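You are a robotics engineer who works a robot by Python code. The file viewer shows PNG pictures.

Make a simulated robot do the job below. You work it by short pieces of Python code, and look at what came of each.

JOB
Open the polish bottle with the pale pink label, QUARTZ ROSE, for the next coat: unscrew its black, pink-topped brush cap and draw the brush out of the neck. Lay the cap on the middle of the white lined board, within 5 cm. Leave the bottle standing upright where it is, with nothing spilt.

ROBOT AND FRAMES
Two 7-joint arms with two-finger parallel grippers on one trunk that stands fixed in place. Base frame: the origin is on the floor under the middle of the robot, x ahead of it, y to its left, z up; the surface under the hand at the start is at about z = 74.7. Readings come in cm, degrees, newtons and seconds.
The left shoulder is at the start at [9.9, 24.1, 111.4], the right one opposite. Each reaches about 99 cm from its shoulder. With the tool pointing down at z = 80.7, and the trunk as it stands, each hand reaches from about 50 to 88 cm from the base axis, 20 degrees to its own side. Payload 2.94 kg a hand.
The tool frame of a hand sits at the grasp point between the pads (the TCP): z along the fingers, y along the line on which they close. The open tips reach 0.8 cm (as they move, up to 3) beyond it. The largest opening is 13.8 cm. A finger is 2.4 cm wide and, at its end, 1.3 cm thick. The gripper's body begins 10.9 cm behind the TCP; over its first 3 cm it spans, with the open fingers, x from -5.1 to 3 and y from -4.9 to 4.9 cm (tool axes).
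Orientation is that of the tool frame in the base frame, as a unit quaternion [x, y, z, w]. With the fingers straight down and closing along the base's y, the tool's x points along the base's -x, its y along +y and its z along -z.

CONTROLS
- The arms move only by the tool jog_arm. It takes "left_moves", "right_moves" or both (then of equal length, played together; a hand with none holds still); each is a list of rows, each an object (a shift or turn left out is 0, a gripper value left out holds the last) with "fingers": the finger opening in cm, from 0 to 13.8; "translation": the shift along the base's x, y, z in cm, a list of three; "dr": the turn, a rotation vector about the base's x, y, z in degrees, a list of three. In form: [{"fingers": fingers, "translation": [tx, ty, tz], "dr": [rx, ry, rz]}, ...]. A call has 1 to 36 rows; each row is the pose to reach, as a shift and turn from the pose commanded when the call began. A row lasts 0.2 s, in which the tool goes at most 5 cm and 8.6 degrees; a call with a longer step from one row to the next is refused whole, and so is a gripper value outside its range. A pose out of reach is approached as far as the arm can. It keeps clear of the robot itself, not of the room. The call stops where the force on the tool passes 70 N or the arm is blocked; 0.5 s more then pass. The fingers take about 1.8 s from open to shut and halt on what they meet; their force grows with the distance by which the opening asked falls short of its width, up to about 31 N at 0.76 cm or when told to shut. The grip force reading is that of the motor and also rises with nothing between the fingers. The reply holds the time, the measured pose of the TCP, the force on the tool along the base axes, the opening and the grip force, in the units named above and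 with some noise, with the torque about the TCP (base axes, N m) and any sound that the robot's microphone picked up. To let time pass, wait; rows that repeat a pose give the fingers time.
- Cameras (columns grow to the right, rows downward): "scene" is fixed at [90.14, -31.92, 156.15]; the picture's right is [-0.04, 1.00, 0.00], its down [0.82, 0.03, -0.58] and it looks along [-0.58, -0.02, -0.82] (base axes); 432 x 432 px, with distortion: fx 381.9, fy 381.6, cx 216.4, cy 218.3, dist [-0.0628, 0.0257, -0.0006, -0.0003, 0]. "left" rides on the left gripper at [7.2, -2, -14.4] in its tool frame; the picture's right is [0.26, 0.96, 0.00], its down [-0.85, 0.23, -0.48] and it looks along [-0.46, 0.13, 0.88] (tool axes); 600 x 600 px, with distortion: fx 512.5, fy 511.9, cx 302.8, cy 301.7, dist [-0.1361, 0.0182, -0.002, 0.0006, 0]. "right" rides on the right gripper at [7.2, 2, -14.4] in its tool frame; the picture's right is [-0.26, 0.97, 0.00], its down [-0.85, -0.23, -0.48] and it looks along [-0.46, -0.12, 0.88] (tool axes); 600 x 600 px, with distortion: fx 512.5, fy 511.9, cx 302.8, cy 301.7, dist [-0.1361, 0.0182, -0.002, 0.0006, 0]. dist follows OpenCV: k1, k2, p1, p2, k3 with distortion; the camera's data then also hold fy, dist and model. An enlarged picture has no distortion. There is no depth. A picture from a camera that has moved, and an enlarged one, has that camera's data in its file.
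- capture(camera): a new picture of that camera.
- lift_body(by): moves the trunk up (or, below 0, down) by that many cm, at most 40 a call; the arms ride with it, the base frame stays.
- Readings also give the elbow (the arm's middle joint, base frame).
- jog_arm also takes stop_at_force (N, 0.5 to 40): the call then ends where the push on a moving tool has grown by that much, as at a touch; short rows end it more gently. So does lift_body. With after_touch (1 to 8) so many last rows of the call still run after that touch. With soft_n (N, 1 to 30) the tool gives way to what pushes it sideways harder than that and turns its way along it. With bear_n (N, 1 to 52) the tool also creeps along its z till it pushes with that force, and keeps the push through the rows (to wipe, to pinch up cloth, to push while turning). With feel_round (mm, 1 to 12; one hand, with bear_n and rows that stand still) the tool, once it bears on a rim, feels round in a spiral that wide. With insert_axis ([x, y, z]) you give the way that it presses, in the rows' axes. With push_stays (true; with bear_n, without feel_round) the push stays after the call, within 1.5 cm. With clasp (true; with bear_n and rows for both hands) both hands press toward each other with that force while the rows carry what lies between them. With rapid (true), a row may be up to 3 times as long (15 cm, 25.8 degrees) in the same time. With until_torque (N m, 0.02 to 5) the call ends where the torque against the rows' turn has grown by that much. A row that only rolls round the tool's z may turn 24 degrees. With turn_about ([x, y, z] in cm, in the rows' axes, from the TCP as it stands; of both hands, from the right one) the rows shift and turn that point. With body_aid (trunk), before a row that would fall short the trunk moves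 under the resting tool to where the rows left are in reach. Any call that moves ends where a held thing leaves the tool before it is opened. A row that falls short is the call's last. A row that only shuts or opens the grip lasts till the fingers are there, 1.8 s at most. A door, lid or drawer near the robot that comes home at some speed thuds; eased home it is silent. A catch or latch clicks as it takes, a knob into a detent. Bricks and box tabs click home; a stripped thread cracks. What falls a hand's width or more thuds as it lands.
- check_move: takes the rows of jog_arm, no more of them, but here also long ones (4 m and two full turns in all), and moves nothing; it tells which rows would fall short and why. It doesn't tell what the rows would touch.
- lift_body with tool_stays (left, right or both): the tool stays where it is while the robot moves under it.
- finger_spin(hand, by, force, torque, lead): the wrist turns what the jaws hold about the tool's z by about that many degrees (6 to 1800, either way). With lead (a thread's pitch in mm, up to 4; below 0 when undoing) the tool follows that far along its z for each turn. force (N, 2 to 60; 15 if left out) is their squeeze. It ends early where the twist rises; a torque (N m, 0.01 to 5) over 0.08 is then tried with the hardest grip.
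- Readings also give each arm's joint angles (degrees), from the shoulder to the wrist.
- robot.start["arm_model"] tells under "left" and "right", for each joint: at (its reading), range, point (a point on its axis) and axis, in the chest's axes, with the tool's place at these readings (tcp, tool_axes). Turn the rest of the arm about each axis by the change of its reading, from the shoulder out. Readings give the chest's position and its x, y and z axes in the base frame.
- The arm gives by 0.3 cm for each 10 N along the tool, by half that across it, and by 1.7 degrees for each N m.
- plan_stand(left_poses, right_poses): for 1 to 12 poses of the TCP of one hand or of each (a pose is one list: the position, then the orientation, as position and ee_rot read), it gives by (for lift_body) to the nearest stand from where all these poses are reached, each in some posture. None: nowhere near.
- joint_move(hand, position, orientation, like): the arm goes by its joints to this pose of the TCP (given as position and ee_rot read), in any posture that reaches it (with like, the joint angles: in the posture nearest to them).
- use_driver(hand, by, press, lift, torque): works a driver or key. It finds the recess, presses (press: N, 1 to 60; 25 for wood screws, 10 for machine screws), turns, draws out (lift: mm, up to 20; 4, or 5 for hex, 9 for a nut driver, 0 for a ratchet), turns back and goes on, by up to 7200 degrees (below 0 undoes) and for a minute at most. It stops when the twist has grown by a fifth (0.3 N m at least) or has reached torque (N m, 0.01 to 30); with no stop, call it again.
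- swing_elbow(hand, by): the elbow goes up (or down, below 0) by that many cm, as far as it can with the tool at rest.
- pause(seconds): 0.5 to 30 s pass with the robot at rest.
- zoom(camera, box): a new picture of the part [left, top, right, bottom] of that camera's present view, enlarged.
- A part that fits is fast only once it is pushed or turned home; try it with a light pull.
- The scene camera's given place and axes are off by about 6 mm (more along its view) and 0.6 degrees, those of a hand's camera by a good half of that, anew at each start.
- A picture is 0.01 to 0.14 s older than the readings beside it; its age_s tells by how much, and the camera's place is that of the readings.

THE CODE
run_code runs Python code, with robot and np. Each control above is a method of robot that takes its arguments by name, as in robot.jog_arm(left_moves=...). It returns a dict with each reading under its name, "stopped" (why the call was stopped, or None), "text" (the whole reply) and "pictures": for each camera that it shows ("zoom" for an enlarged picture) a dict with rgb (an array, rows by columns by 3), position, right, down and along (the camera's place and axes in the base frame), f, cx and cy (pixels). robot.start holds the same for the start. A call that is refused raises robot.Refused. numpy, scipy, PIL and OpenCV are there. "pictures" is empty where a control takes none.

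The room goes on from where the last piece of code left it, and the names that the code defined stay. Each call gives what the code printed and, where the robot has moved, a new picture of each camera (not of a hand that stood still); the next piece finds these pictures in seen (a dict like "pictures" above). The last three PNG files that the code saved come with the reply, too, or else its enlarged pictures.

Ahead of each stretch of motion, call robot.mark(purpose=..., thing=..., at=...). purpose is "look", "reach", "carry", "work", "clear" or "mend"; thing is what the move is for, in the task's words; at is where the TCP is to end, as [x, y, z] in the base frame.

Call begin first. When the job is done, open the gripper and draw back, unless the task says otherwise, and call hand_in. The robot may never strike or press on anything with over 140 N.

Request:
begin()

```text
The code runs in /workdir/runs/start0.
clock: 0.0
left_position: [42.95, -4.79, 103.39]
left_ee_rot: [0.001, 1.0, 0.0, 0.0]
left_ft_force: [0.2, 0.3, -0.1]
left_torque: [0.05, 0.02, -0.02]
left_finger_gap: 13.82
left_grasp_force: 0.1
left_joint angles: [103.7, 32.3, -55.4, 97.9, -78.3, 107.6, -89.4]
left_elbow: [46.61, 27.94, 118.03]
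right_position: [37.47, -56.96, 108.96]
right_ee_rot: [0.0, 1.0, 0.001, 0.0]
right_ft_force: [0.4, 0.1, 0.1]
right_torque: [0.0, -0.02, -0.03]
right_finger_gap: 13.79
right_grasp_force: 0.0
right_joint angles: [43.8, 138.7, -31.3, 112.4, 133.4, -86.1, 5.9]
right_elbow: [2.26, -51.55, 134.77]
trunk travel left (down, up): [-26.5, 46.9]
chest position: [5.48, 0.04, 109.55]
chest axes: [[0.9885, 0.0001, -0.1511], [0.0, 1.0, 0.0004], [0.1511, -0.0003, 0.9885]]
at 0 s; pictures: scene, right, left
```

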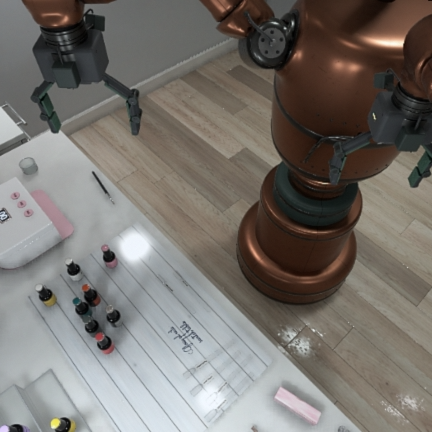

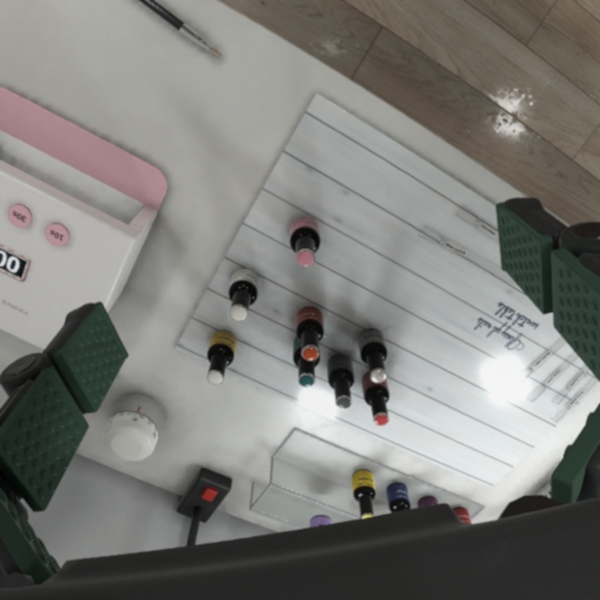

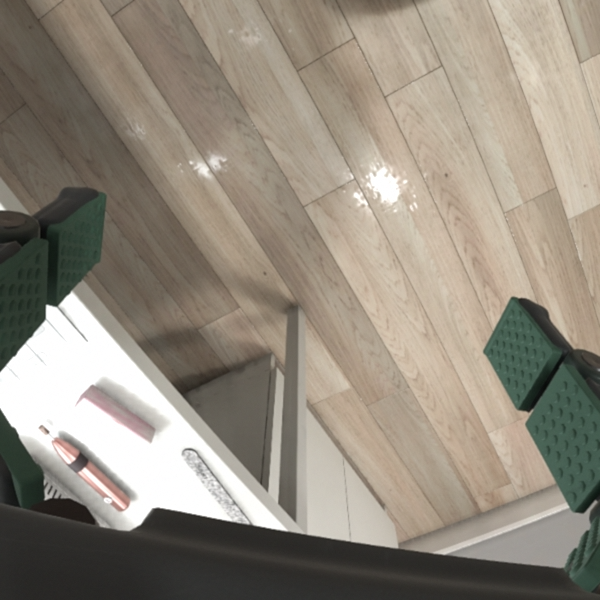

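```python
from PIL import Image
import cv2, json
S=robot.start
print(S.keys())
for k,p in S['pictures'].items():
    print(k,{a:b for a,b in p.items() if a!='rgb'})
print(S['arm_model'])
z1=robot.zoom(camera='scene',box=[70,220,150,300])
z2=robot.zoom(camera='right',box=[255,190,355,290])
z3=robot.zoom(camera='scene',box=[0,180,290,432])
for z in (z1,z2,z3):
    print({a:b for a,b in z['pictures']['zoom'].items() if a!='rgb'}, z['pictures']['zoom']['rgb'].shape)
```

```text
dict_keys(['stopped', 'text', 'clock', 'left_position', 'left_ee_rot', 'left_ft_force', 'left_torque', 'left_finger_gap', 'left_grasp_force', 'left_joint angles', 'left_elbow', 'right_position', 'right_ee_rot', 'right_ft_force', 'right_torque', 'right_finger_gap', 'right_grasp_force', 'right_joint angles', 'right_elbow', 'trunk travel left (down, up)', 'chest position', 'chest axes', 'pictures', 'arm_model'])
scene {'position': array([ 90.14, -31.92, 156.15]), 'right': array([-0.0379,  0.9993,  0.    ]), 'down': array([ 0.817 ,  0.031 , -0.5758]), 'along': array([-0.5754, -0.0218, -0.8176]), 'f': 381.9, 'cx': 216.4, 'cy': 218.3, 'fy': 381.6, 'dist': array([-0.0628,  0.0257, -0.0006, -0.0003,  0.    ]), 'model': 'radial', 'age_s': 0.067}
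right {'position': array([ 30.16, -55.05, 123.51]), 'right': array([2.625e-01, 9.649e-01, 2.000e-04]), 'down': array([ 0.8491, -0.2311,  0.475 ]), 'along': array([ 0.4585, -0.1246, -0.88  ]), 'f': 512.5, 'cx': 302.8, 'cy': 301.7, 'fy': 511.9, 'dist': array([-0.1361,  0.0182, -0.002 ,  0.0006,  0.    ]), 'model': 'radial', 'age_s': 0.021}
left {'position': array([ 35.71,  -6.69, 117.75]), 'right': array([-2.634e-01,  9.647e-01,  4.000e-04]), 'down': array([0.8496, 0.2318, 0.4737]), 'along': array([ 0.4569,  0.1251, -0.8807]), 'f': 512.5, 'cx': 302.8, 'cy': 301.7, 'fy': 511.9, 'dist': array([-0.1361,  0.0182, -0.002 ,  0.0006,  0.    ]), 'model': 'radial', 'age_s': 0.022}
{'left': {'at': [103.7, 32.32, -55.39, 97.86, -78.26, 107.6, -89.42], 'range': [[-66.0, 170.0], [-23.0, 147.0], [-147.0, 147.0], [2.0, 144.0], [-164.0, 164.0], [-115.0, 115.0], [-172.0, 172.0]], 'point': [[1.97, 17.53, 0.0], [4.09, 24.13, 2.58], [14.62, 26.17, 5.91], [39.43, 27.97, 14.74], [41.8, 17.59, 19.11], [34.04, -4.74, 25.12], [34.87, -4.75, 19.68]], 'axis': [[0.0, -0.9554, -0.2952], [-0.2372, -0.2868, 0.9282], [-0.9378, -0.1818, -0.2958], [0.3392, -0.2983, -0.8922], [0.055, 0.9531, -0.2977], [0.9885, -0.0098, 0.151], [-0.151, 0.0003, 0.9885]], 'slides': [False, False, False, False, False, False, False], 'tcp': [37.92, -4.75, -0.29], 'tool_axes': [[-0.9885, -0.0004, -0.151], [-0.0003, 1.0, -0.0004], [0.151, -0.0003, -0.9885]]}, 'right': {'at': [43.84, 138.71, -31.26, 112.36, 133.38, -86.11, 5.86], 'range': [[-66.0, 170.0], [-23.0, 147.0], [-147.0, 147.0], [2.0, 144.0], [-164.0, 164.0], [-115.0, 115.0], [-172.0, 172.0]], 'point': [[1.96, -17.46, 0.02], [3.48, -24.67, 0.6], [-0.59, -32.56, 7.48], [-7.17, -51.54, 24.61], [3.85, -52.69, 27.73], [27.81, -56.8, 29.78], [28.64, -56.8, 24.34]], 'axis': [[-0.0001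, -0.9552, 0.2959], [-0.721, -0.2049, -0.6619], [-0.3624, -0.7027, 0.6123], [-0.1306, 0.6887, 0.7131], [0.9913, 0.1023, 0.0828], [0.1013, -0.9947, 0.0161], [0.151, -0.0006, -0.9885]], 'slides': [False, False, False, False, False, False, False], 'tcp': [31.69, -56.81, 4.37], 'tool_axes': [[-0.9885, -0.0004, -0.151], [-0.0004, 1.0, -0.0006], [0.151, -0.0006, -0.9885]]}}
{'position': array([ 90.14, -31.92, 156.15]), 'right': array([-0.0379,  0.9993,  0.    ]), 'down': array([ 0.817 ,  0.031 , -0.5758]), 'along': array([-0.5754, -0.0218, -0.8176]), 'f': 2023.4, 'cx': 784.5, 'cy': -8.0, 'age_s': 0.067} (432, 432, 3)
{'position': array([ 30.16, -55.05, 123.51]), 'right': array([2.625e-01, 9.649e-01, 2.000e-04]), 'down': array([ 0.8491, -0.2311,  0.475 ]), 'along': array([ 0.4585, -0.1246, -0.88  ]), 'f': 3048.7, 'cx': 286.7, 'cy': 669.7, 'age_s': 0.021} (600, 600, 3)
{'position': array([ 90.14, -31.92, 156.15]), 'right': array([-0.0379,  0.9993,  0.    ]), 'down': array([ 0.817 ,  0.031 , -0.5758]), 'along': array([-0.5754, -0.0218, -0.8176]), 'f': 552.9, 'cx': 323.1, 'cy': 105.9, 'age_s': 0.067} (432, 432, 3)
at 0 s; pictures: 002_zoom.png, 003_zoom.png, 004_zoom.png
```

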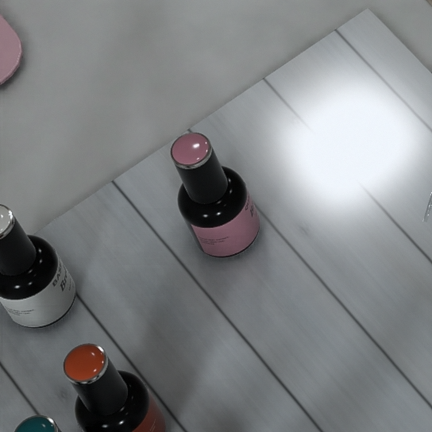

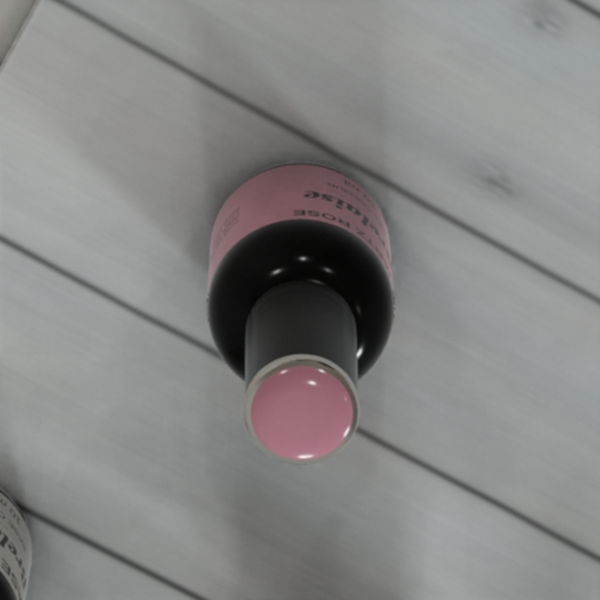

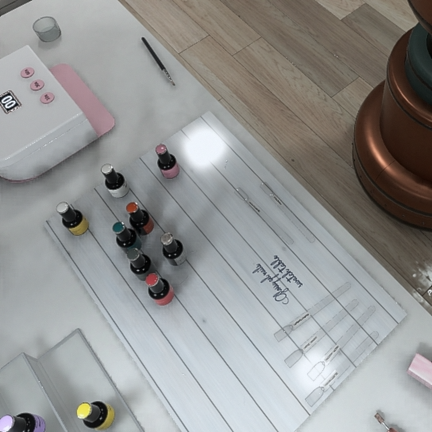

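```python
def ray(p,u,v):
    if 'dist' in p:
        K=np.array([[p['f'],0,p['cx']],[0,p.get('fy',p['f']),p['cy']],[0,0,1]])
        x,y=cv2.undistortPoints(np.array([[[u,v]]],float),K,np.array(p['dist']))[0,0]
    else:
        x=(u-p['cx'])/p['f']; y=(v-p['cy'])/p['f']
    d=np.array(p['along'])+x*np.array(p['right'])+y*np.array(p['down'])
    return np.array(p['position'],float), d/np.linalg.norm(d)
def onz(p,u,v,z):
    o,d=ray(p,u,v); return o+d*(z-o[2])/d[2]
def tri(*rs):
    A=np.zeros((3,3));b=np.zeros(3)
    for o,d in rs:
        M=np.eye(3)-np.outer(d,d);A+=M;b+=M@o
    x=np.linalg.solve(A,b)
    return x,[round(float(np.linalg.norm(np.cross(x-o,d))),2) for o,d in rs]
def proj(p,X):
    X=np.array(X,float)-p['position']
    x=X@p['right']/(X@p['along']);y=X@p['down']/(X@p['along'])
    if 'dist' in p:
        k1,k2,p1,p2,k3=p['dist'];r2=x*x+y*y;s=1+k1*r2+k2*r2*r2
        x,y=x*s+2*p1*x*y+p2*(r2+2*x*x),y*s+p1*(r2+2*y*y)+2*p2*x*y
    return np.array([p['cx']+p['f']*x,p['cy']+p.get('fy',p['f'])*y])
np.set_printoptions(precision=2,suppress=True)
Z1,Z2,Z3=[z['pictures']['zoom'] for z in (z1,z2,z3)]
sc=S['pictures']['scene'];rc=S['pictures']['right'];lc=S['pictures']['left']
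print('cap top',tri(ray(Z1,191,149.5),ray(Z2,302,409)))
print('corner',tri(ray(Z1,368,9),ray(rc,316,93)))
print('corner2',tri(ray(Z3,44,222),ray(rc,176,345)))
print('corner3',onz(Z3,408,314,75),onz(Z3,408,314,74.7))
for n,a,b in [('white',(107,170),(238.5,313)),('yellow',(62,208),(216,377)),('orange',(131.5,207.5),(311,353)),('teal',(118,228),(307,380)),('grey',(132,254),(344,401)),('silver',(167,238),(378,376)),('red',(153,280),(381,420))]:
    print(n,tri(ray(Z3,*a),ray(rc,*b)))
for b in ([200,300,330,432],[100,340,230,432]):
    z=robot.zoom(camera='scene',box=b)
z4=robot.zoom(camera='right',box=[380,330,600,550])
```

```text
cap top (array([ 47.34, -59.11,  82.34]), [0.43, 0.43])
corner (array([ 35.03, -54.75,  75.12]), [0.46, 0.46])
corner2 (array([ 56.91, -77.03,  75.14]), [0.22, 0.22])
corner3 [ 68.66 -20.68  75.  ] [ 68.59 -20.63  74.7 ]
white (array([ 51.15, -66.57,  82.16]), [0.41, 0.41])
yellow (array([ 57.58, -71.27,  82.22]), [0.27, 0.27])
orange (array([ 57.19, -61.27,  82.26]), [0.34, 0.34])
teal (array([ 60.32, -62.5 ,  82.14]), [0.35, 0.35])
grey (array([ 64.  , -59.58,  82.1 ]), [0.3, 0.3])
silver (array([ 61.62, -55.38,  82.21]), [0.5, 0.5])
red (array([ 67.5 , -56.15,  82.1 ]), [0.53, 0.53])
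at 0 s; pictures: 005_zoom.png, 006_zoom.png, 007_zoom.png
```

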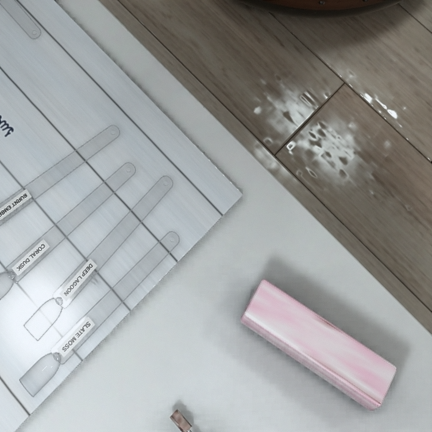

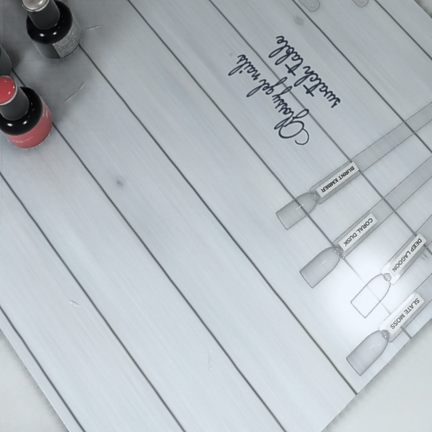

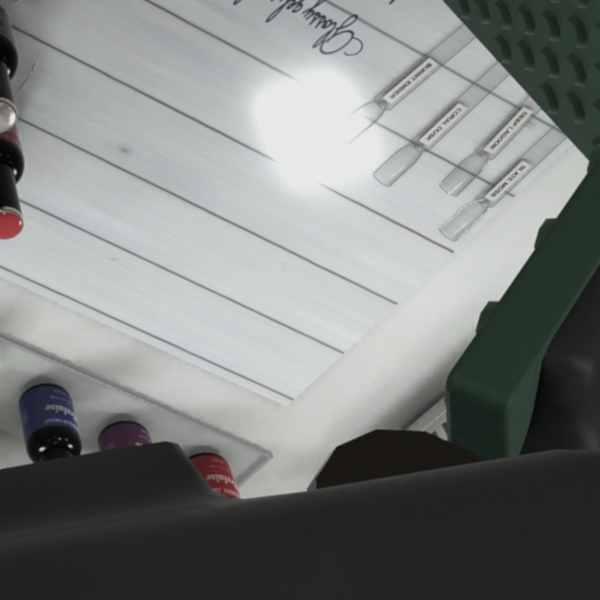

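```python
from scipy.spatial.transform import Rotation as R, Slerp
def side(psi,th,roll=0):
    psi,th=np.radians([psi,th])
    z=np.array([np.cos(th)*np.cos(psi),np.cos(th)*np.sin(psi),-np.sin(th)])
    x=np.array([np.sin(th)*np.cos(psi),np.sin(th)*np.sin(psi),np.cos(th)])
    return R.from_matrix(np.c_[x,np.cross(z,x),z])*R.from_euler('z',roll,degrees=True)
B=np.array([47.3,-59.1,77.0])
for psi in (-50,-60,-70,-80,-90,-100):
    for th in (20,25,32):
        r=side(psi,th);p=B-2*r.as_matrix()[:,2]
        o=robot.plan_stand(left_poses=[list(p)+list(r.as_quat())])
        print(psi,th,o['text'].replace('\n',' | ')[:200])
def topview(p,z=75,x0=20,x1=100,y0=-95,y1=-10,s=10):
    xs=np.arange(x0,x1,1/s);ys=np.arange(y0,y1,1/s)
    X,Y=np.meshgrid(xs,ys,indexing='ij')
    P=np.stack([X,Y,np.full_like(X,z)],-1)
    uv=proj(p,P)
    return cv2.remap(np.ascontiguousarray(p['rgb']),uv[0].astype('f4'),uv[1].astype('f4'),cv2.INTER_CUBIC)
ims=[]
for p in (sc,rc):
    im=topview(p)
    for x in range(20,100,10):
        cv2.line(im,(0,(x-20)*10),(850,(x-20)*10),(255,255,0),1);cv2.putText(im,str(x),(0,(x-20)*10+12),0,.4,(255,0,0))
    for y in range(-90,-10,10):
        cv2.line(im,((y+95)*10,0),((y+95)*10,800),(255,255,0),1);cv2.putText(im,str(y),((y+95)*10,12),0,.4,(255,0,0))
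    cv2.circle(im,(int((-48.9+95)*10),int((62.8-20)*10)),50,(255,0,0),1)
    ims.append(im)
Image.fromarray(np.hstack(ims)).save('top.png')
print(onz(z4['pictures']['zoom'],288,405,75),onz(rc,316,93,75),onz(rc,176,345,75))
```

```text
-50 20 by: -20.0
-50 25 by: -20.0
-50 32 by: -20.0
-60 20 by: -20.0
-60 25 by: -20.0
-60 32 by: -20.0
-70 20 by: -20.0
-70 25 by: -20.0
-70 32 by: -20.0
-80 20 by: -20.0
-80 25 by: -20.0
-80 32 by: -20.0
-90 20 by: -20.0
-90 25 by: -20.0
-90 32 by: -20.0
-100 20 by: -20.0
-100 25 by: -20.0
-100 32 by: -20.0
[ 91.16 -44.13  75.  ] [ 35.2  -55.19  75.  ] [ 57.07 -77.33  75.  ]
at 0 s; pictures: scene, top.png
```

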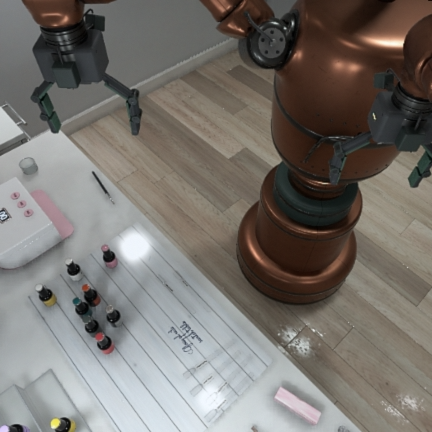

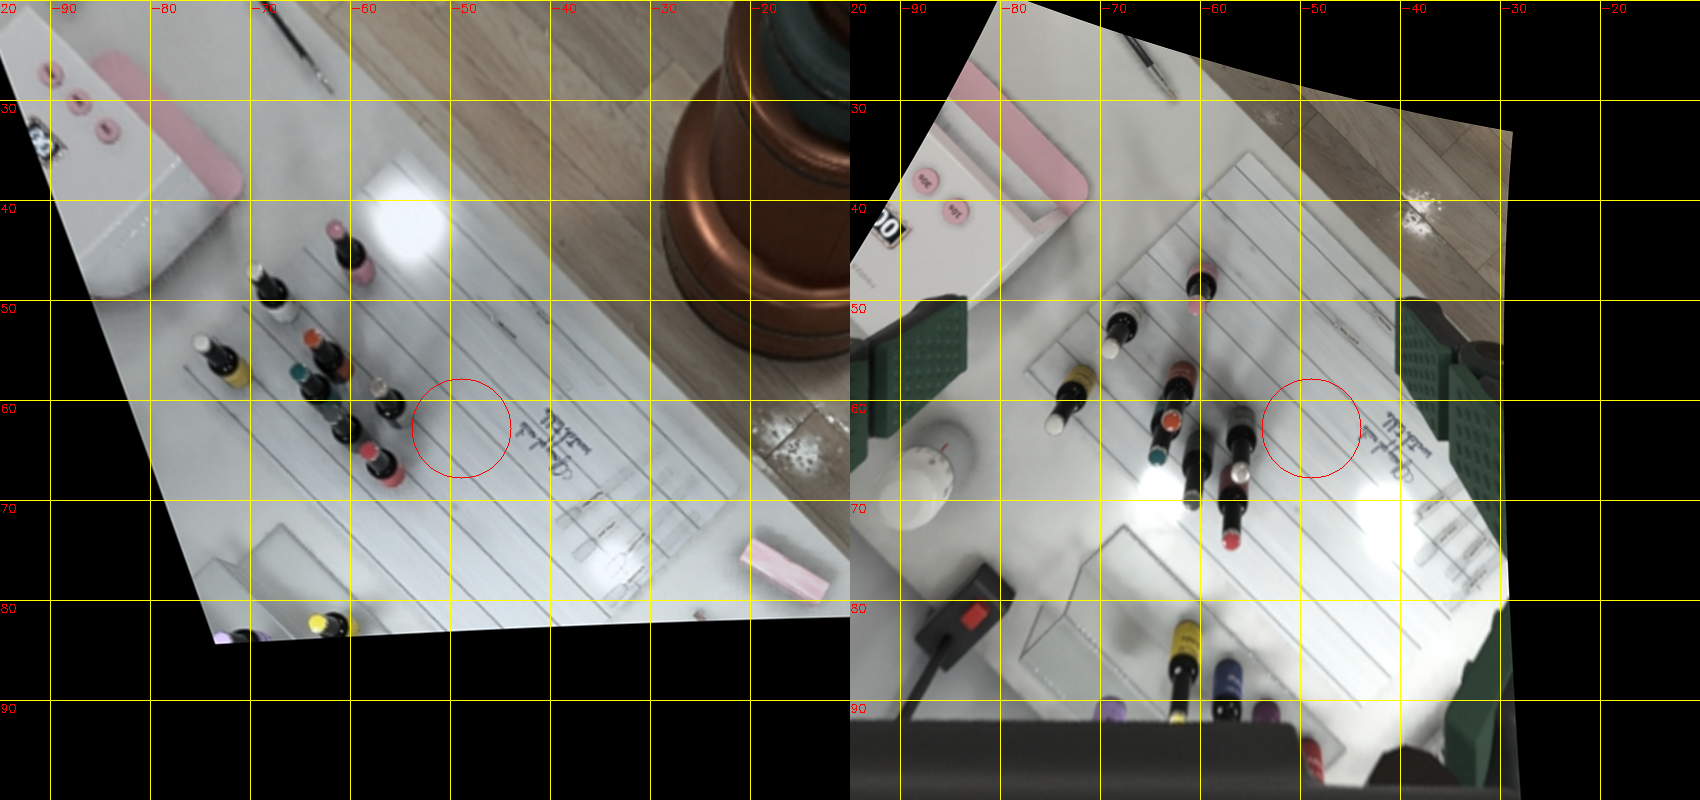

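```python
def pose(p,r): return list(map(float,p))+list(map(float,r.as_quat()))
def down(az): return side(az,90)
L0p=np.array(S['left_position']);L0r=R.from_quat(S['left_ee_rot'])
R0p=np.array(S['right_position']);R0r=R.from_quat(S['right_ee_rot'])
for psi in (-60,-75,-90):
    r=side(psi,25);p=B-2*r.as_matrix()[:,2]
    o=robot.check_move(left_moves=[{'translation':list(p-L0p),'dr':list((r*L0r.inv()).as_rotvec(degrees=True))}])
    print(psi,o['text'])
r=side(-75,25);pl=pose(B-2*r.as_matrix()[:,2],r)
for az in (180,225,270,315,0):
    print(az,robot.plan_stand(left_poses=[pl],right_poses=[pose([47.3,-59.1,83],down(az))])['text'])
for psi in (0,-25,-45,30,90):
  for th in (25,45):
    print('lay',psi,th,robot.plan_stand(left_poses=[pl],right_poses=[pose([62.8,-48,78],side(psi,th))])['text'])
def overlay(p,c,prof,scale=2,col=(0,255,0)):
    im=cv2.resize(np.ascontiguousarray(p['rgb']),None,fx=scale,fy=scale,interpolation=cv2.INTER_CUBIC)
    im=(255*(im/255.)**0.6).astype('u1')
    t=np.linspace(0,2*np.pi,60)
    for rad,z in prof:
        P=np.c_[c[0]+rad*np.cos(t),c[1]+rad*np.sin(t),np.full_like(t,z)]
        uv=(proj(p,P).T+.5)*scale-.5
        cv2.polylines(im,[np.round(uv*16).astype('i4')],False,col,1,cv2.LINE_AA,4)
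    return im
prof=[(1.5,75.0),(1.5,77.9),(.9,79.3),(.83,82.1)]
c1=onz(Z1,191,149.5,82.15);c2=onz(Z2,302,409,82.15);print(c1,c2)
Image.fromarray(overlay(Z1,c1,prof,4)[400:1100,550:1200]).save('a.png')
Image.fromarray(overlay(Z2,c2,prof,2)[250:1000,300:900]).save('b.png')
```

```text
-60 left hand would fall short: row 1 (row 1: joint 2 at its end (1 is at the shoulder); short by 2.1 cm and 5.0 degrees; the last pose is in reach with the trunk moved by -10.0 cm; with body_aid the robot looks for a place from which the rows are in reach)
-75 every row is in reach
-90 left hand would fall short: row 1 (row 1: joint 2 at its end (1 is at the shoulder); short by 1.0 cm and 2.0 degrees; the last pose is in reach with the trunk moved by -10.0 cm; with body_aid the robot looks for a place from which the rows are in reach)
180 by: -20.0
225 by: -20.0
270 by: -20.0
315 by: -20.0
0 by: -20.0
lay 0 25 by: -20.0
lay 0 45 by: -20.0
lay -25 25 by: -20.0
lay -25 45 by: -20.0
lay -45 25 by: -20.0
lay -45 45 by: -20.0
lay 30 25 by: -20.0
lay 30 45 by: -20.0
lay 90 25 by: -20.0
lay 90 45 by: -20.0
[ 47.18 -58.73  82.15] [ 47.56 -59.54  82.15]
at 0 s; pictures: scene, a.png, b.png
```

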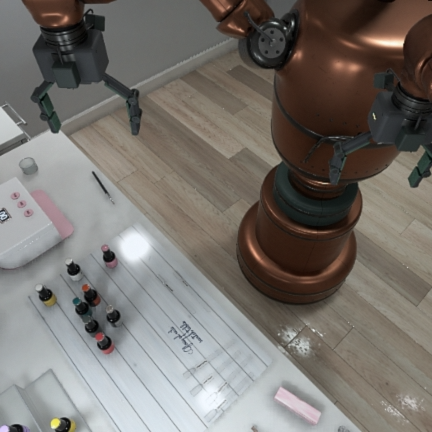

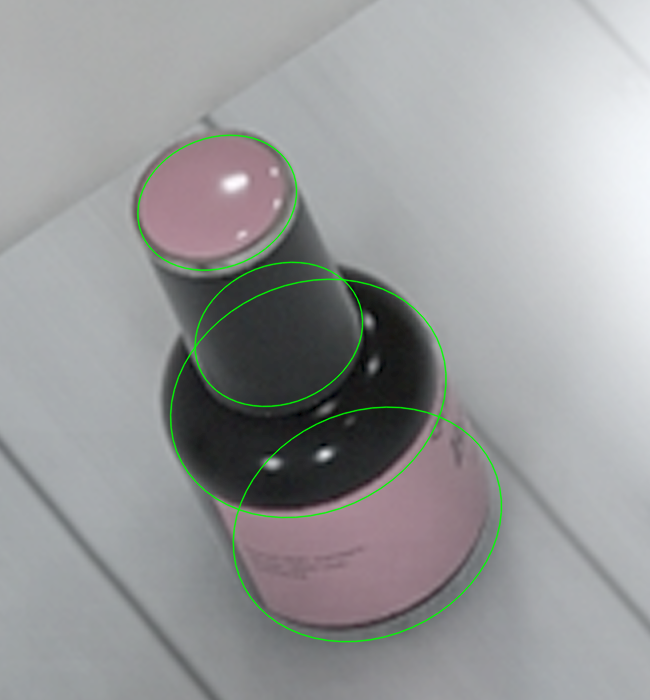

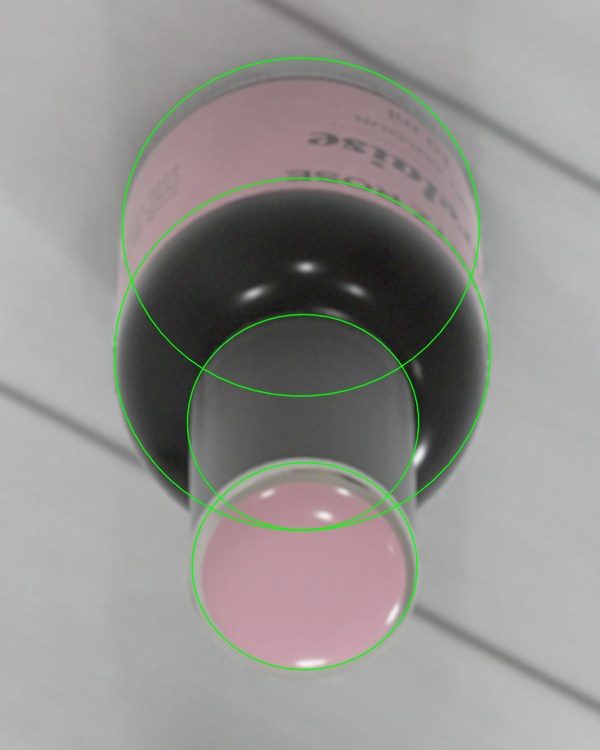

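```python
robot.mark(purpose='reach',thing='QUARTZ ROSE polish bottle',at=[46.8,-57.3,77.8])
st=robot.lift_body(by=-15)
print(st['text'])
def cur(h,s=None):
    s=s or st
    return np.array(s[h+'_position'],float),R.from_quat(s[h+'_ee_rot'])
Lp,Lr=cur('left');Rp,Rr=cur('right')
for psi in (-55,-65,-75,-85):
    r=side(psi,25);p=B-2*r.as_matrix()[:,2]
    o=robot.check_move(left_moves=[{'translation':list(p-Lp),'dr':list((r*Lr.inv()).as_rotvec(degrees=True))}])
    print(psi,o['text'])
```

```text
clock: 2.5
left_position: [43.02, -4.88, 88.44]
left_ee_rot: [0.001, 1.0, -0.001, 0.001]
left_ft_force: [0.3, -0.4, 1.1]
left_torque: [-0.05, -0.01, -0.02]
left_finger_gap: 13.82
left_grasp_force: 0.0
left_joint angles: [111.6, 30.9, -50.6, 106.0, -77.0, 111.1, -77.3]
left_elbow: [53.4, 25.48, 100.95]
right_position: [37.65, -56.98, 93.88]
right_ee_rot: [0.0, 1.0, 0.001, -0.001]
right_ft_force: [0.1, 0.3, 0.0]
right_torque: [-0.02, 0.0, 0.01]
right_finger_gap: 13.79
right_grasp_force: 0.1
right_joint angles: [70.8, 146.7, -45.5, 119.3, 132.8, -89.6, 4.4]
right_elbow: [2.29, -50.63, 117.83]
trunk travel left (down, up): [-11.5, 61.9]
chest position: [11.48, -0.08, 94.35]
chest axes: [[0.9481, 0.0001, -0.3179], [0.0, 1.0, 0.0005], [0.3179, -0.0005, 0.9481]]
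-55 every row is in reach
-65 every row is in reach
-75 every row is in reach
-85 every row is in reach
at 3 s; pictures: scene, right, left
```

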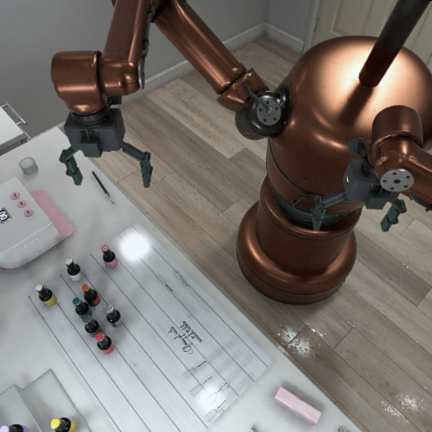

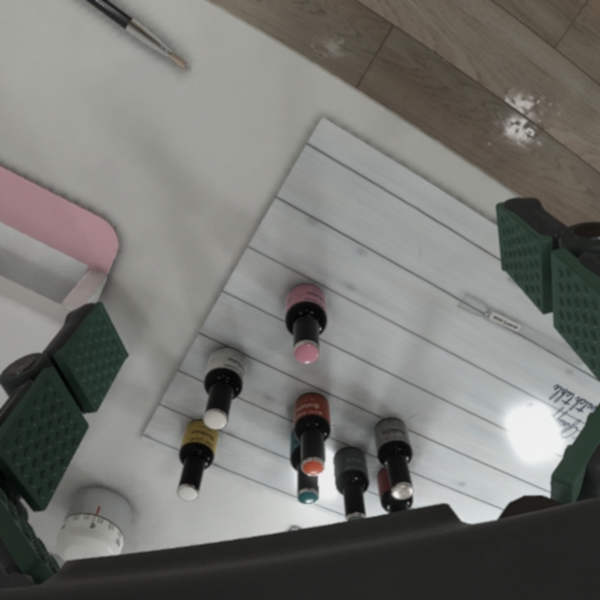

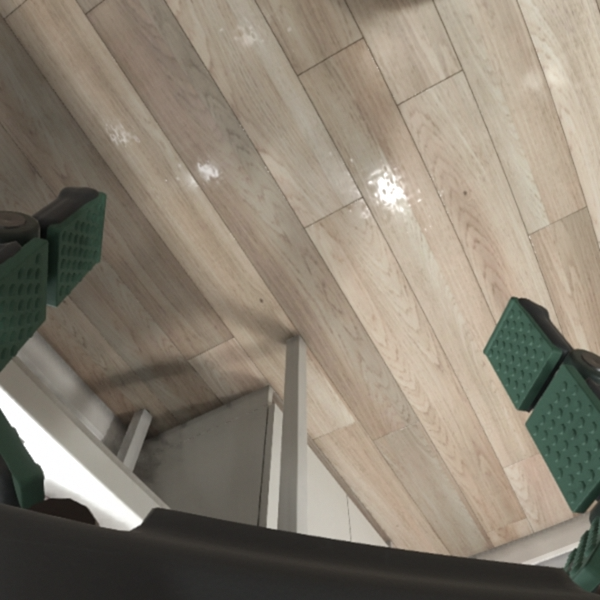

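```python
rc2=seen['right'];lc2=seen['left'];st2=st
def Z(cam,box): return robot.zoom(camera=cam,box=[int(b) for b in box])['pictures']['zoom']
Z5=Z('right',[256,272,356,372])
RF1=Z('right',[0,290,160,450]);RF2=Z('right',[440,180,600,340])
LF1=Z('left',[0,170,160,330]);LF2=Z('left',[440,280,600,440])
G=Z('scene',[45,85,165,205]);G2=Z('scene',[300,130,420,250])
def gam(a,g=.6): return (255*(a/255.)**g).astype('u1')
Image.fromarray(gam(np.vstack([np.hstack([RF1['rgb'],RF2['rgb']]),np.hstack([LF1['rgb'],LF2['rgb']])]))).save('f.png')
Image.fromarray(gam(np.hstack([G['rgb'],G2['rgb']]))).resize((1728,864)).save('g.png')
Image.fromarray(gam(Z5['rgb'])).save('b.png')
```

```text
at 3 s; pictures: f.png, g.png, b.png
```

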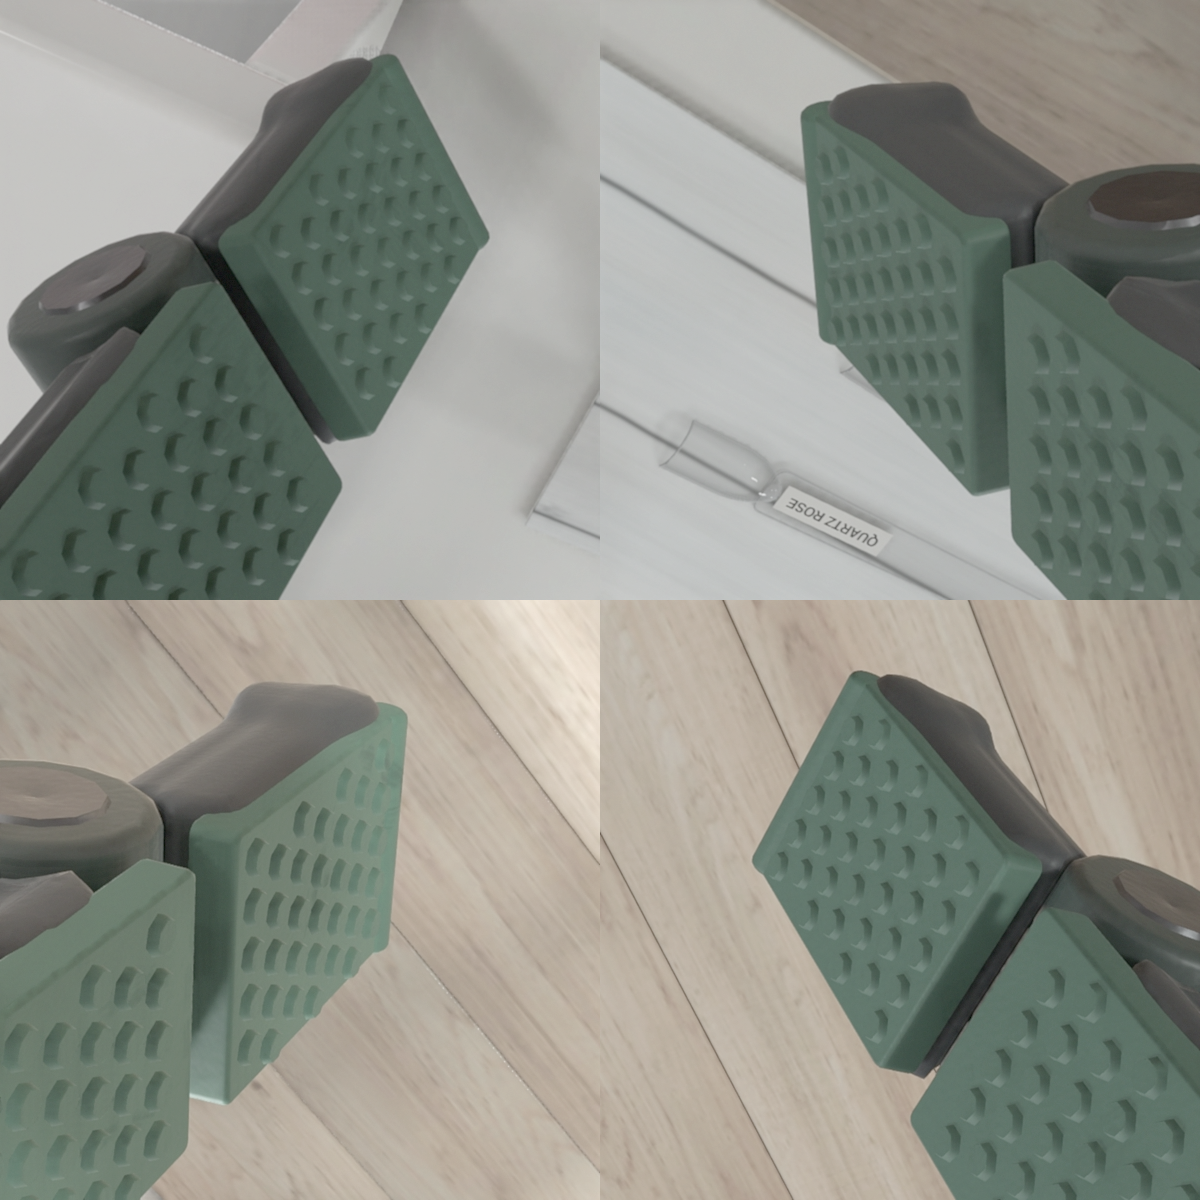

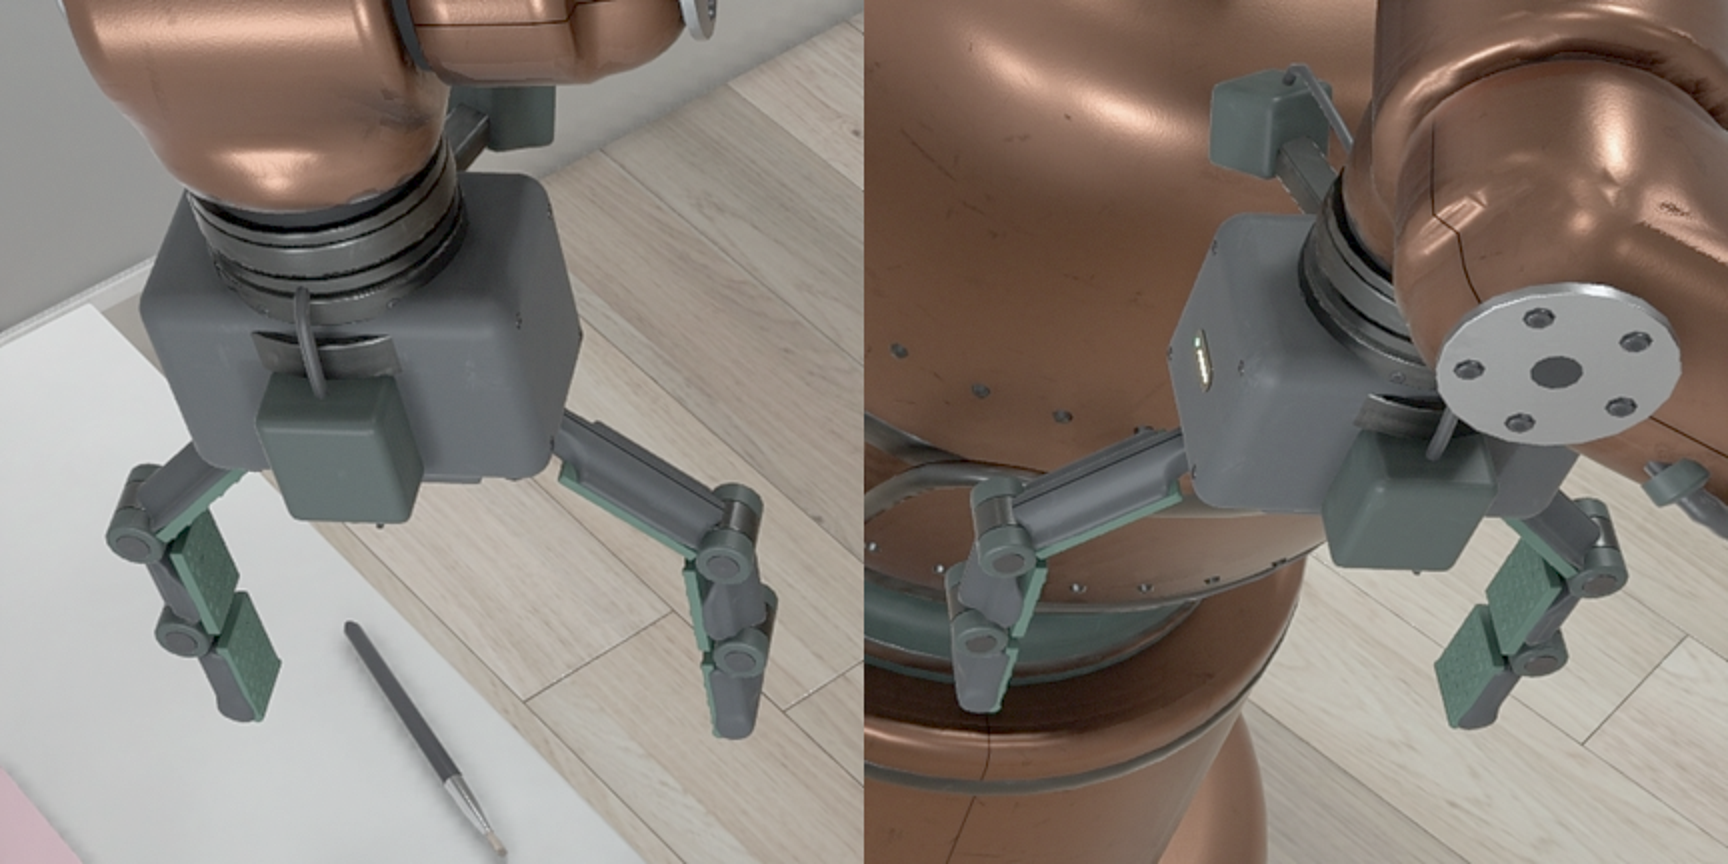

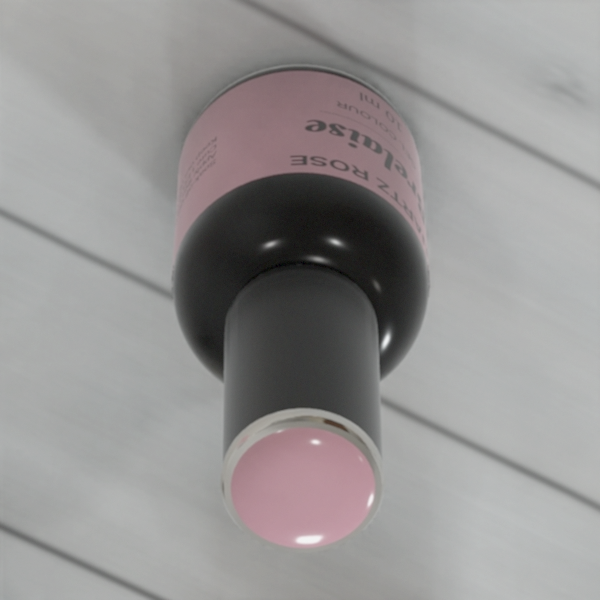

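```python
def toolray(p,u,v,h,s=None):
    o,d=ray(p,u,v);P,r=cur(h,s);return r.inv().apply(o-P),r.inv().apply(d)
def tplane(p,u,v,h,ax,val,s=None):
    o,d=toolray(p,u,v,h,s);return o+d*(val-o[ax])/d[ax]
for n,p,h,y,pts in [('RF1',RF1,'right',-6.9,[(396,56),(490,240),(252,237),(373,434)]),('RF2',RF2,'right',6.9,[(201,110),(220,338),(365,238),(373,495)]),('LF1',LF1,'left',-6.9,[(408,113),(388,347),(230,238),(227,503)]),('LF2',LF2,'left',6.9,[(251,72),(152,262),(406,266),(279,465)])]:
    print(n,[tplane(p,*q,h,1,y) for q in pts])
print(tri(ray(Z5,302.5,481),ray(Z2,302,409)),tri(ray(Z5,302.5,481),ray(Z1,191,149.5)),onz(Z5,302.5,481,82.15))
print(tri(ray(rc,316,93),ray(rc2,322,117)),tri(ray(rc,176,345),ray(rc2,141,435)))

def smooth(t): return t*t*(3-2*t)
def ease(n,a=0.25):
    t=np.linspace(0,1,2001);v=np.minimum(1,np.minimum(t,1-t)/a);s=np.cumsum(v);s/=s[-1]
    return np.interp(np.arange(1,n+1)/n,t,s)
def bez(P,t):
    P=[np.array(p,float) for p in P]
    while len(P)>1: P=[a*(1-t)+b*t for a,b in zip(P,P[1:])]
    return P[0]
def rows(p0,r0,poses,fing=None):
    out=[]
    for i,(p,r) in enumerate(poses):
        d={'translation':[float(x) for x in p-p0],'dr':[float(x) for x in (r*r0.inv()).as_rotvec(degrees=True)]}
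        if fing is not None: d['fingers']=float(fing[i] if np.ndim(fing) else fing)
        out.append(d)
    return out
def steps(p0,r0,poses):
    q=[(p0,r0)]+list(poses)
    return max(np.linalg.norm(a[0]-b[0]) for a,b in zip(q,q[1:])),max(np.degrees((a[1]*b[1].inv()).magnitude()) for a,b in zip(q,q[1:]))
PSI,TH=-65,25
rL=side(PSI,TH);zL=rL.as_matrix()[:,2]
pre=B-10*zL;print(pre)
n=22
pathL=[(bez([Lp,[42,-25,88],pre-10*zL,pre],t), side(180+(360+PSI-180)*t,90+(TH-90)*t**1.7)) for t in ease(n,.2)]
print(steps(Lp,Lr,pathL))
print(robot.check_move(left_moves=rows(Lp,Lr,pathL))['text'])
sl=Slerp([0,1],R.concatenate([Lr,rL]))
pathL2=[(bez([Lp,[42,-25,88],pre-10*zL,pre],t), sl(t)) for t in ease(n,.2)]
print(steps(Lp,Lr,pathL2))
print(robot.check_move(left_moves=rows(Lp,Lr,pathL2))['text'])
for (p,r),(p2,r2) in zip(pathL,pathL2): print(p,p+r.apply([0,0,-25.7]),p2+r2.apply([0,0,-25.7]))
```

```text
RF1 [array([ 1.24, -6.9 ,  0.57]), array([-1.05, -6.9 ,  0.52]), array([ 1.31, -6.9 , -2.74]), array([-0.91, -6.9 , -2.72])]
RF2 [array([0.66, 6.9 , 1.9 ]), array([-1.89,  6.9 ,  1.97]), array([ 0.85,  6.9 , -1.91]), array([-1.58,  6.9 , -1.82])]
LF1 [array([ 1.18, -6.9 ,  1.67]), array([-1.32, -6.9 ,  1.7 ]), array([ 1.38, -6.9 , -2.2 ]), array([-1.03, -6.9 , -2.05])]
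LF2 [array([1.63, 6.9 , 0.57]), array([-0.65,  6.9 ,  0.53]), array([ 1.65,  6.9 , -2.8 ]), array([-0.52,  6.9 , -2.76])]
(array([ 47.71, -59.56,  81.79]), [0.02, 0.02]) (array([ 47.26, -59.08,  82.3 ]), [0.38, 0.38]) [ 47.48 -59.49  82.15]
(array([ 35.09, -55.16,  76.07]), [0.03, 0.03]) (array([ 57.37, -77.58,  74.46]), [0.01, 0.01])
[ 43.47 -50.89  81.23]
(np.float64(3.2513479283219024), np.float64(8.501107568352847))
every row is in reach
(np.float64(3.2513479283219024), np.float64(7.169201225465256))
every row is in reach
[43.   -5.27 88.43] [ 43.01  -5.27 114.13] [ 43.07  -5.03 114.13]
[42.94 -6.44 88.4 ] [ 43.    -6.44 114.1 ] [ 43.35  -5.64 114.09]
[42.83 -8.37 88.34] [ 43.06  -8.35 114.04] [ 43.76  -6.6  113.96]
[ 42.67 -11.05  88.24] [ 43.27 -10.92 113.93] [ 44.23  -7.88 113.69]
[ 42.46 -14.29  88.07] [ 43.68 -13.88 113.74] [ 44.64  -9.35 113.2 ]
[ 42.25 -17.52  87.86] [ 44.2  -16.61 113.47] [ 44.86 -10.76 112.52]
[ 42.04 -20.67  87.62] [ 44.77 -19.   113.12] [ 44.88 -12.09 111.68]
[ 41.84 -23.74  87.33] [ 45.32 -21.03 112.65] [ 44.7  -13.37 110.67]
[ 41.67 -26.72  87.01] [ 45.77 -22.69 112.06] [ 44.34 -14.61 109.52]
[ 41.53 -29.59  86.65] [ 46.07 -23.98 111.31] [ 43.81 -15.83 108.24]
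[ 41.43 -32.36  86.25] [ 46.15 -24.94 110.4 ] [ 43.11 -17.06 106.83]
[ 41.37 -35.02  85.82] [ 45.95 -25.6  109.29] [ 42.27 -18.31 105.33]
[ 41.37 -37.55  85.35] [ 45.42 -26.03 107.96] [ 41.31 -19.59 103.73]
[ 41.43 -39.95  84.84] [ 44.54 -26.31 106.4 ] [ 40.26 -20.92 102.08]
[ 41.57 -42.21  84.3 ] [ 43.3  -26.53 104.59] [ 39.13 -22.3  100.37]
[ 41.78 -44.32  83.72] [ 41.72 -26.79 102.51] [ 37.95 -23.75  98.63]
[ 42.08 -46.29  83.11] [ 39.83 -27.19 100.16] [ 36.76 -25.25  96.88]
[ 42.47 -48.05  82.48] [ 37.74 -27.8   97.57] [ 35.61 -26.79  95.17]
[ 42.87 -49.37  81.94] [ 35.95 -28.51  95.28] [ 34.71 -28.08  93.81]
[ 43.19 -50.23  81.55] [ 34.65 -29.17  93.54] [ 34.09 -29.02  92.84]
[ 43.4  -50.73  81.31] [ 33.88 -29.62  92.45] [ 33.74 -29.59  92.27]
[ 43.47 -50.89  81.23] [ 33.63 -29.78  92.09] [ 33.63 -29.78  92.09]
at 3 s; pictures: scene
```

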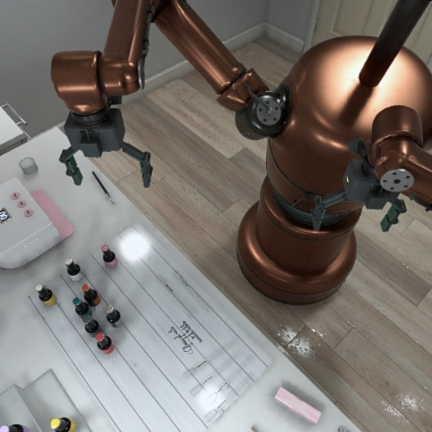

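```python
ts=ease(n,.2)
Rpre=np.array([47.4,-59.3,89.5])
pathR=[(Rp+(Rpre-Rp)*t,Rr) for t in ts]
lm=rows(Lp,Lr,pathL2,[13.8+(5.2-13.8)*min(1,t*1.4) for t in ts])
rm=rows(Rp,Rr,pathR,[13.8+(3.4-13.8)*min(1,t*1.4) for t in ts])
c=robot.check_move(left_moves=lm,right_moves=rm)['text'];print(c)
if 'short' not in c:
    robot.mark(purpose='reach',thing='QUARTZ ROSE polish bottle and its brush cap',at=[float(x) for x in pre])
    st=robot.jog_arm(left_moves=lm,right_moves=rm);print(st['text'])
```

```text
every row is in reach
clock: 8.0
left_position: [43.46, -50.78, 81.21]
left_ee_rot: [0.713, -0.451, 0.453, 0.289]
left_ft_force: [-0.4, 0.3, 0.9]
left_torque: [0.0, 0.0, -0.01]
left_finger_gap: 5.17
left_grasp_force: 0.1
left_joint angles: [103.9, -9.7, -60.7, 82.5, -152.3, 58.7, 52.4]
left_elbow: [46.46, 2.64, 88.67]
right_position: [47.2, -59.19, 89.54]
right_ee_rot: [0.0, 1.0, 0.001, 0.0]
right_ft_force: [-0.4, -0.1, 0.6]
right_torque: [-0.02, 0.0, 0.03]
right_finger_gap: 3.36
right_grasp_force: 0.0
right_joint angles: [71.9, 127.8, -45.9, 110.7, 120.7, -91.7, 11.8]
right_elbow: [11.53, -56.83, 112.38]
left joints allow a turn about the tool's z of: [310.0, -140.0]
right joints allow a turn about the tool's z of: [170.0, -180.0]
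trunk travel left (down, up): [-11.5, 61.9]
chest position: [11.47, -0.1, 94.33]
chest axes: [[0.9481, 0.0002, -0.3179], [0.0, 1.0, 0.0007], [0.3179, -0.0006, 0.9481]]
at 8 s; pictures: scene, right, left
```

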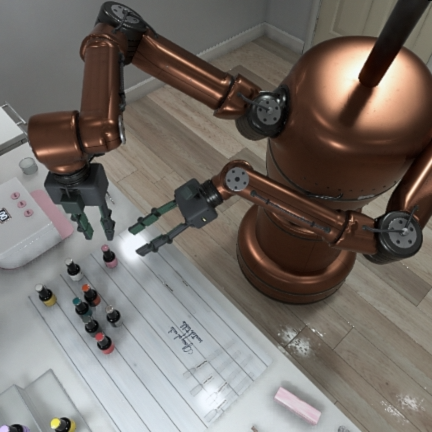

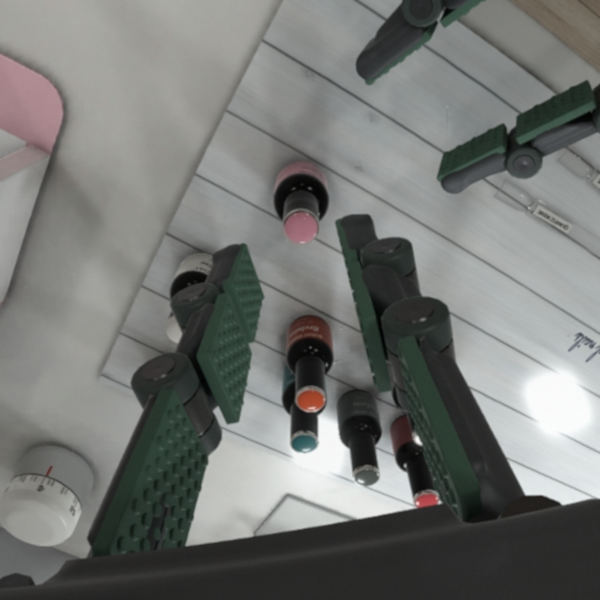

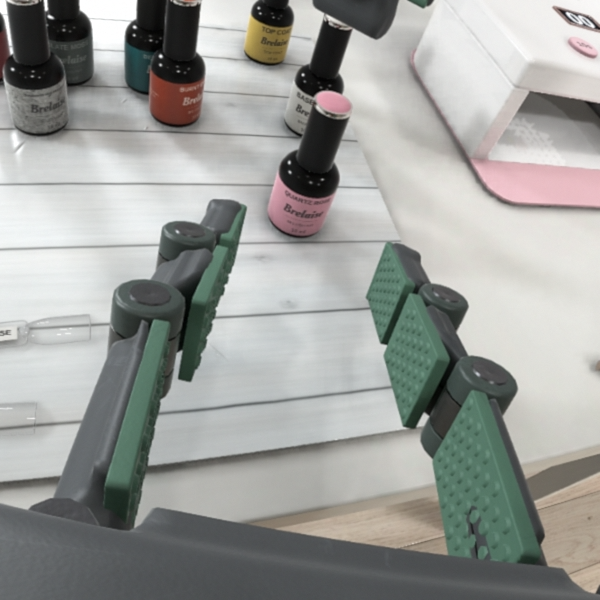

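```python
st3=st;rc3=seen['right'];lc3=seen['left']
Z6=Z('right',[250,150,350,250]);Z7=Z('left',[225,80,395,250])
Z8=Z('right',[210,190,390,370]);Z9=Z('left',[190,170,450,430])
Z10=Z('right',[340,30,520,210]);Z11=Z('scene',[72,195,162,285])
Image.fromarray(gam(np.hstack([Z6['rgb'],Z7['rgb']]),.7)).save('a.png')
Image.fromarray(gam(np.hstack([Z8['rgb'],Z9['rgb']]),.7)).save('b.png')
Image.fromarray(gam(np.hstack([Z10['rgb'],cv2.copyMakeBorder(Z11['rgb'],0,168,0,0,0)]),.7)).save('c.png')
```

```text
at 8 s; pictures: a.png, b.png, c.png
```

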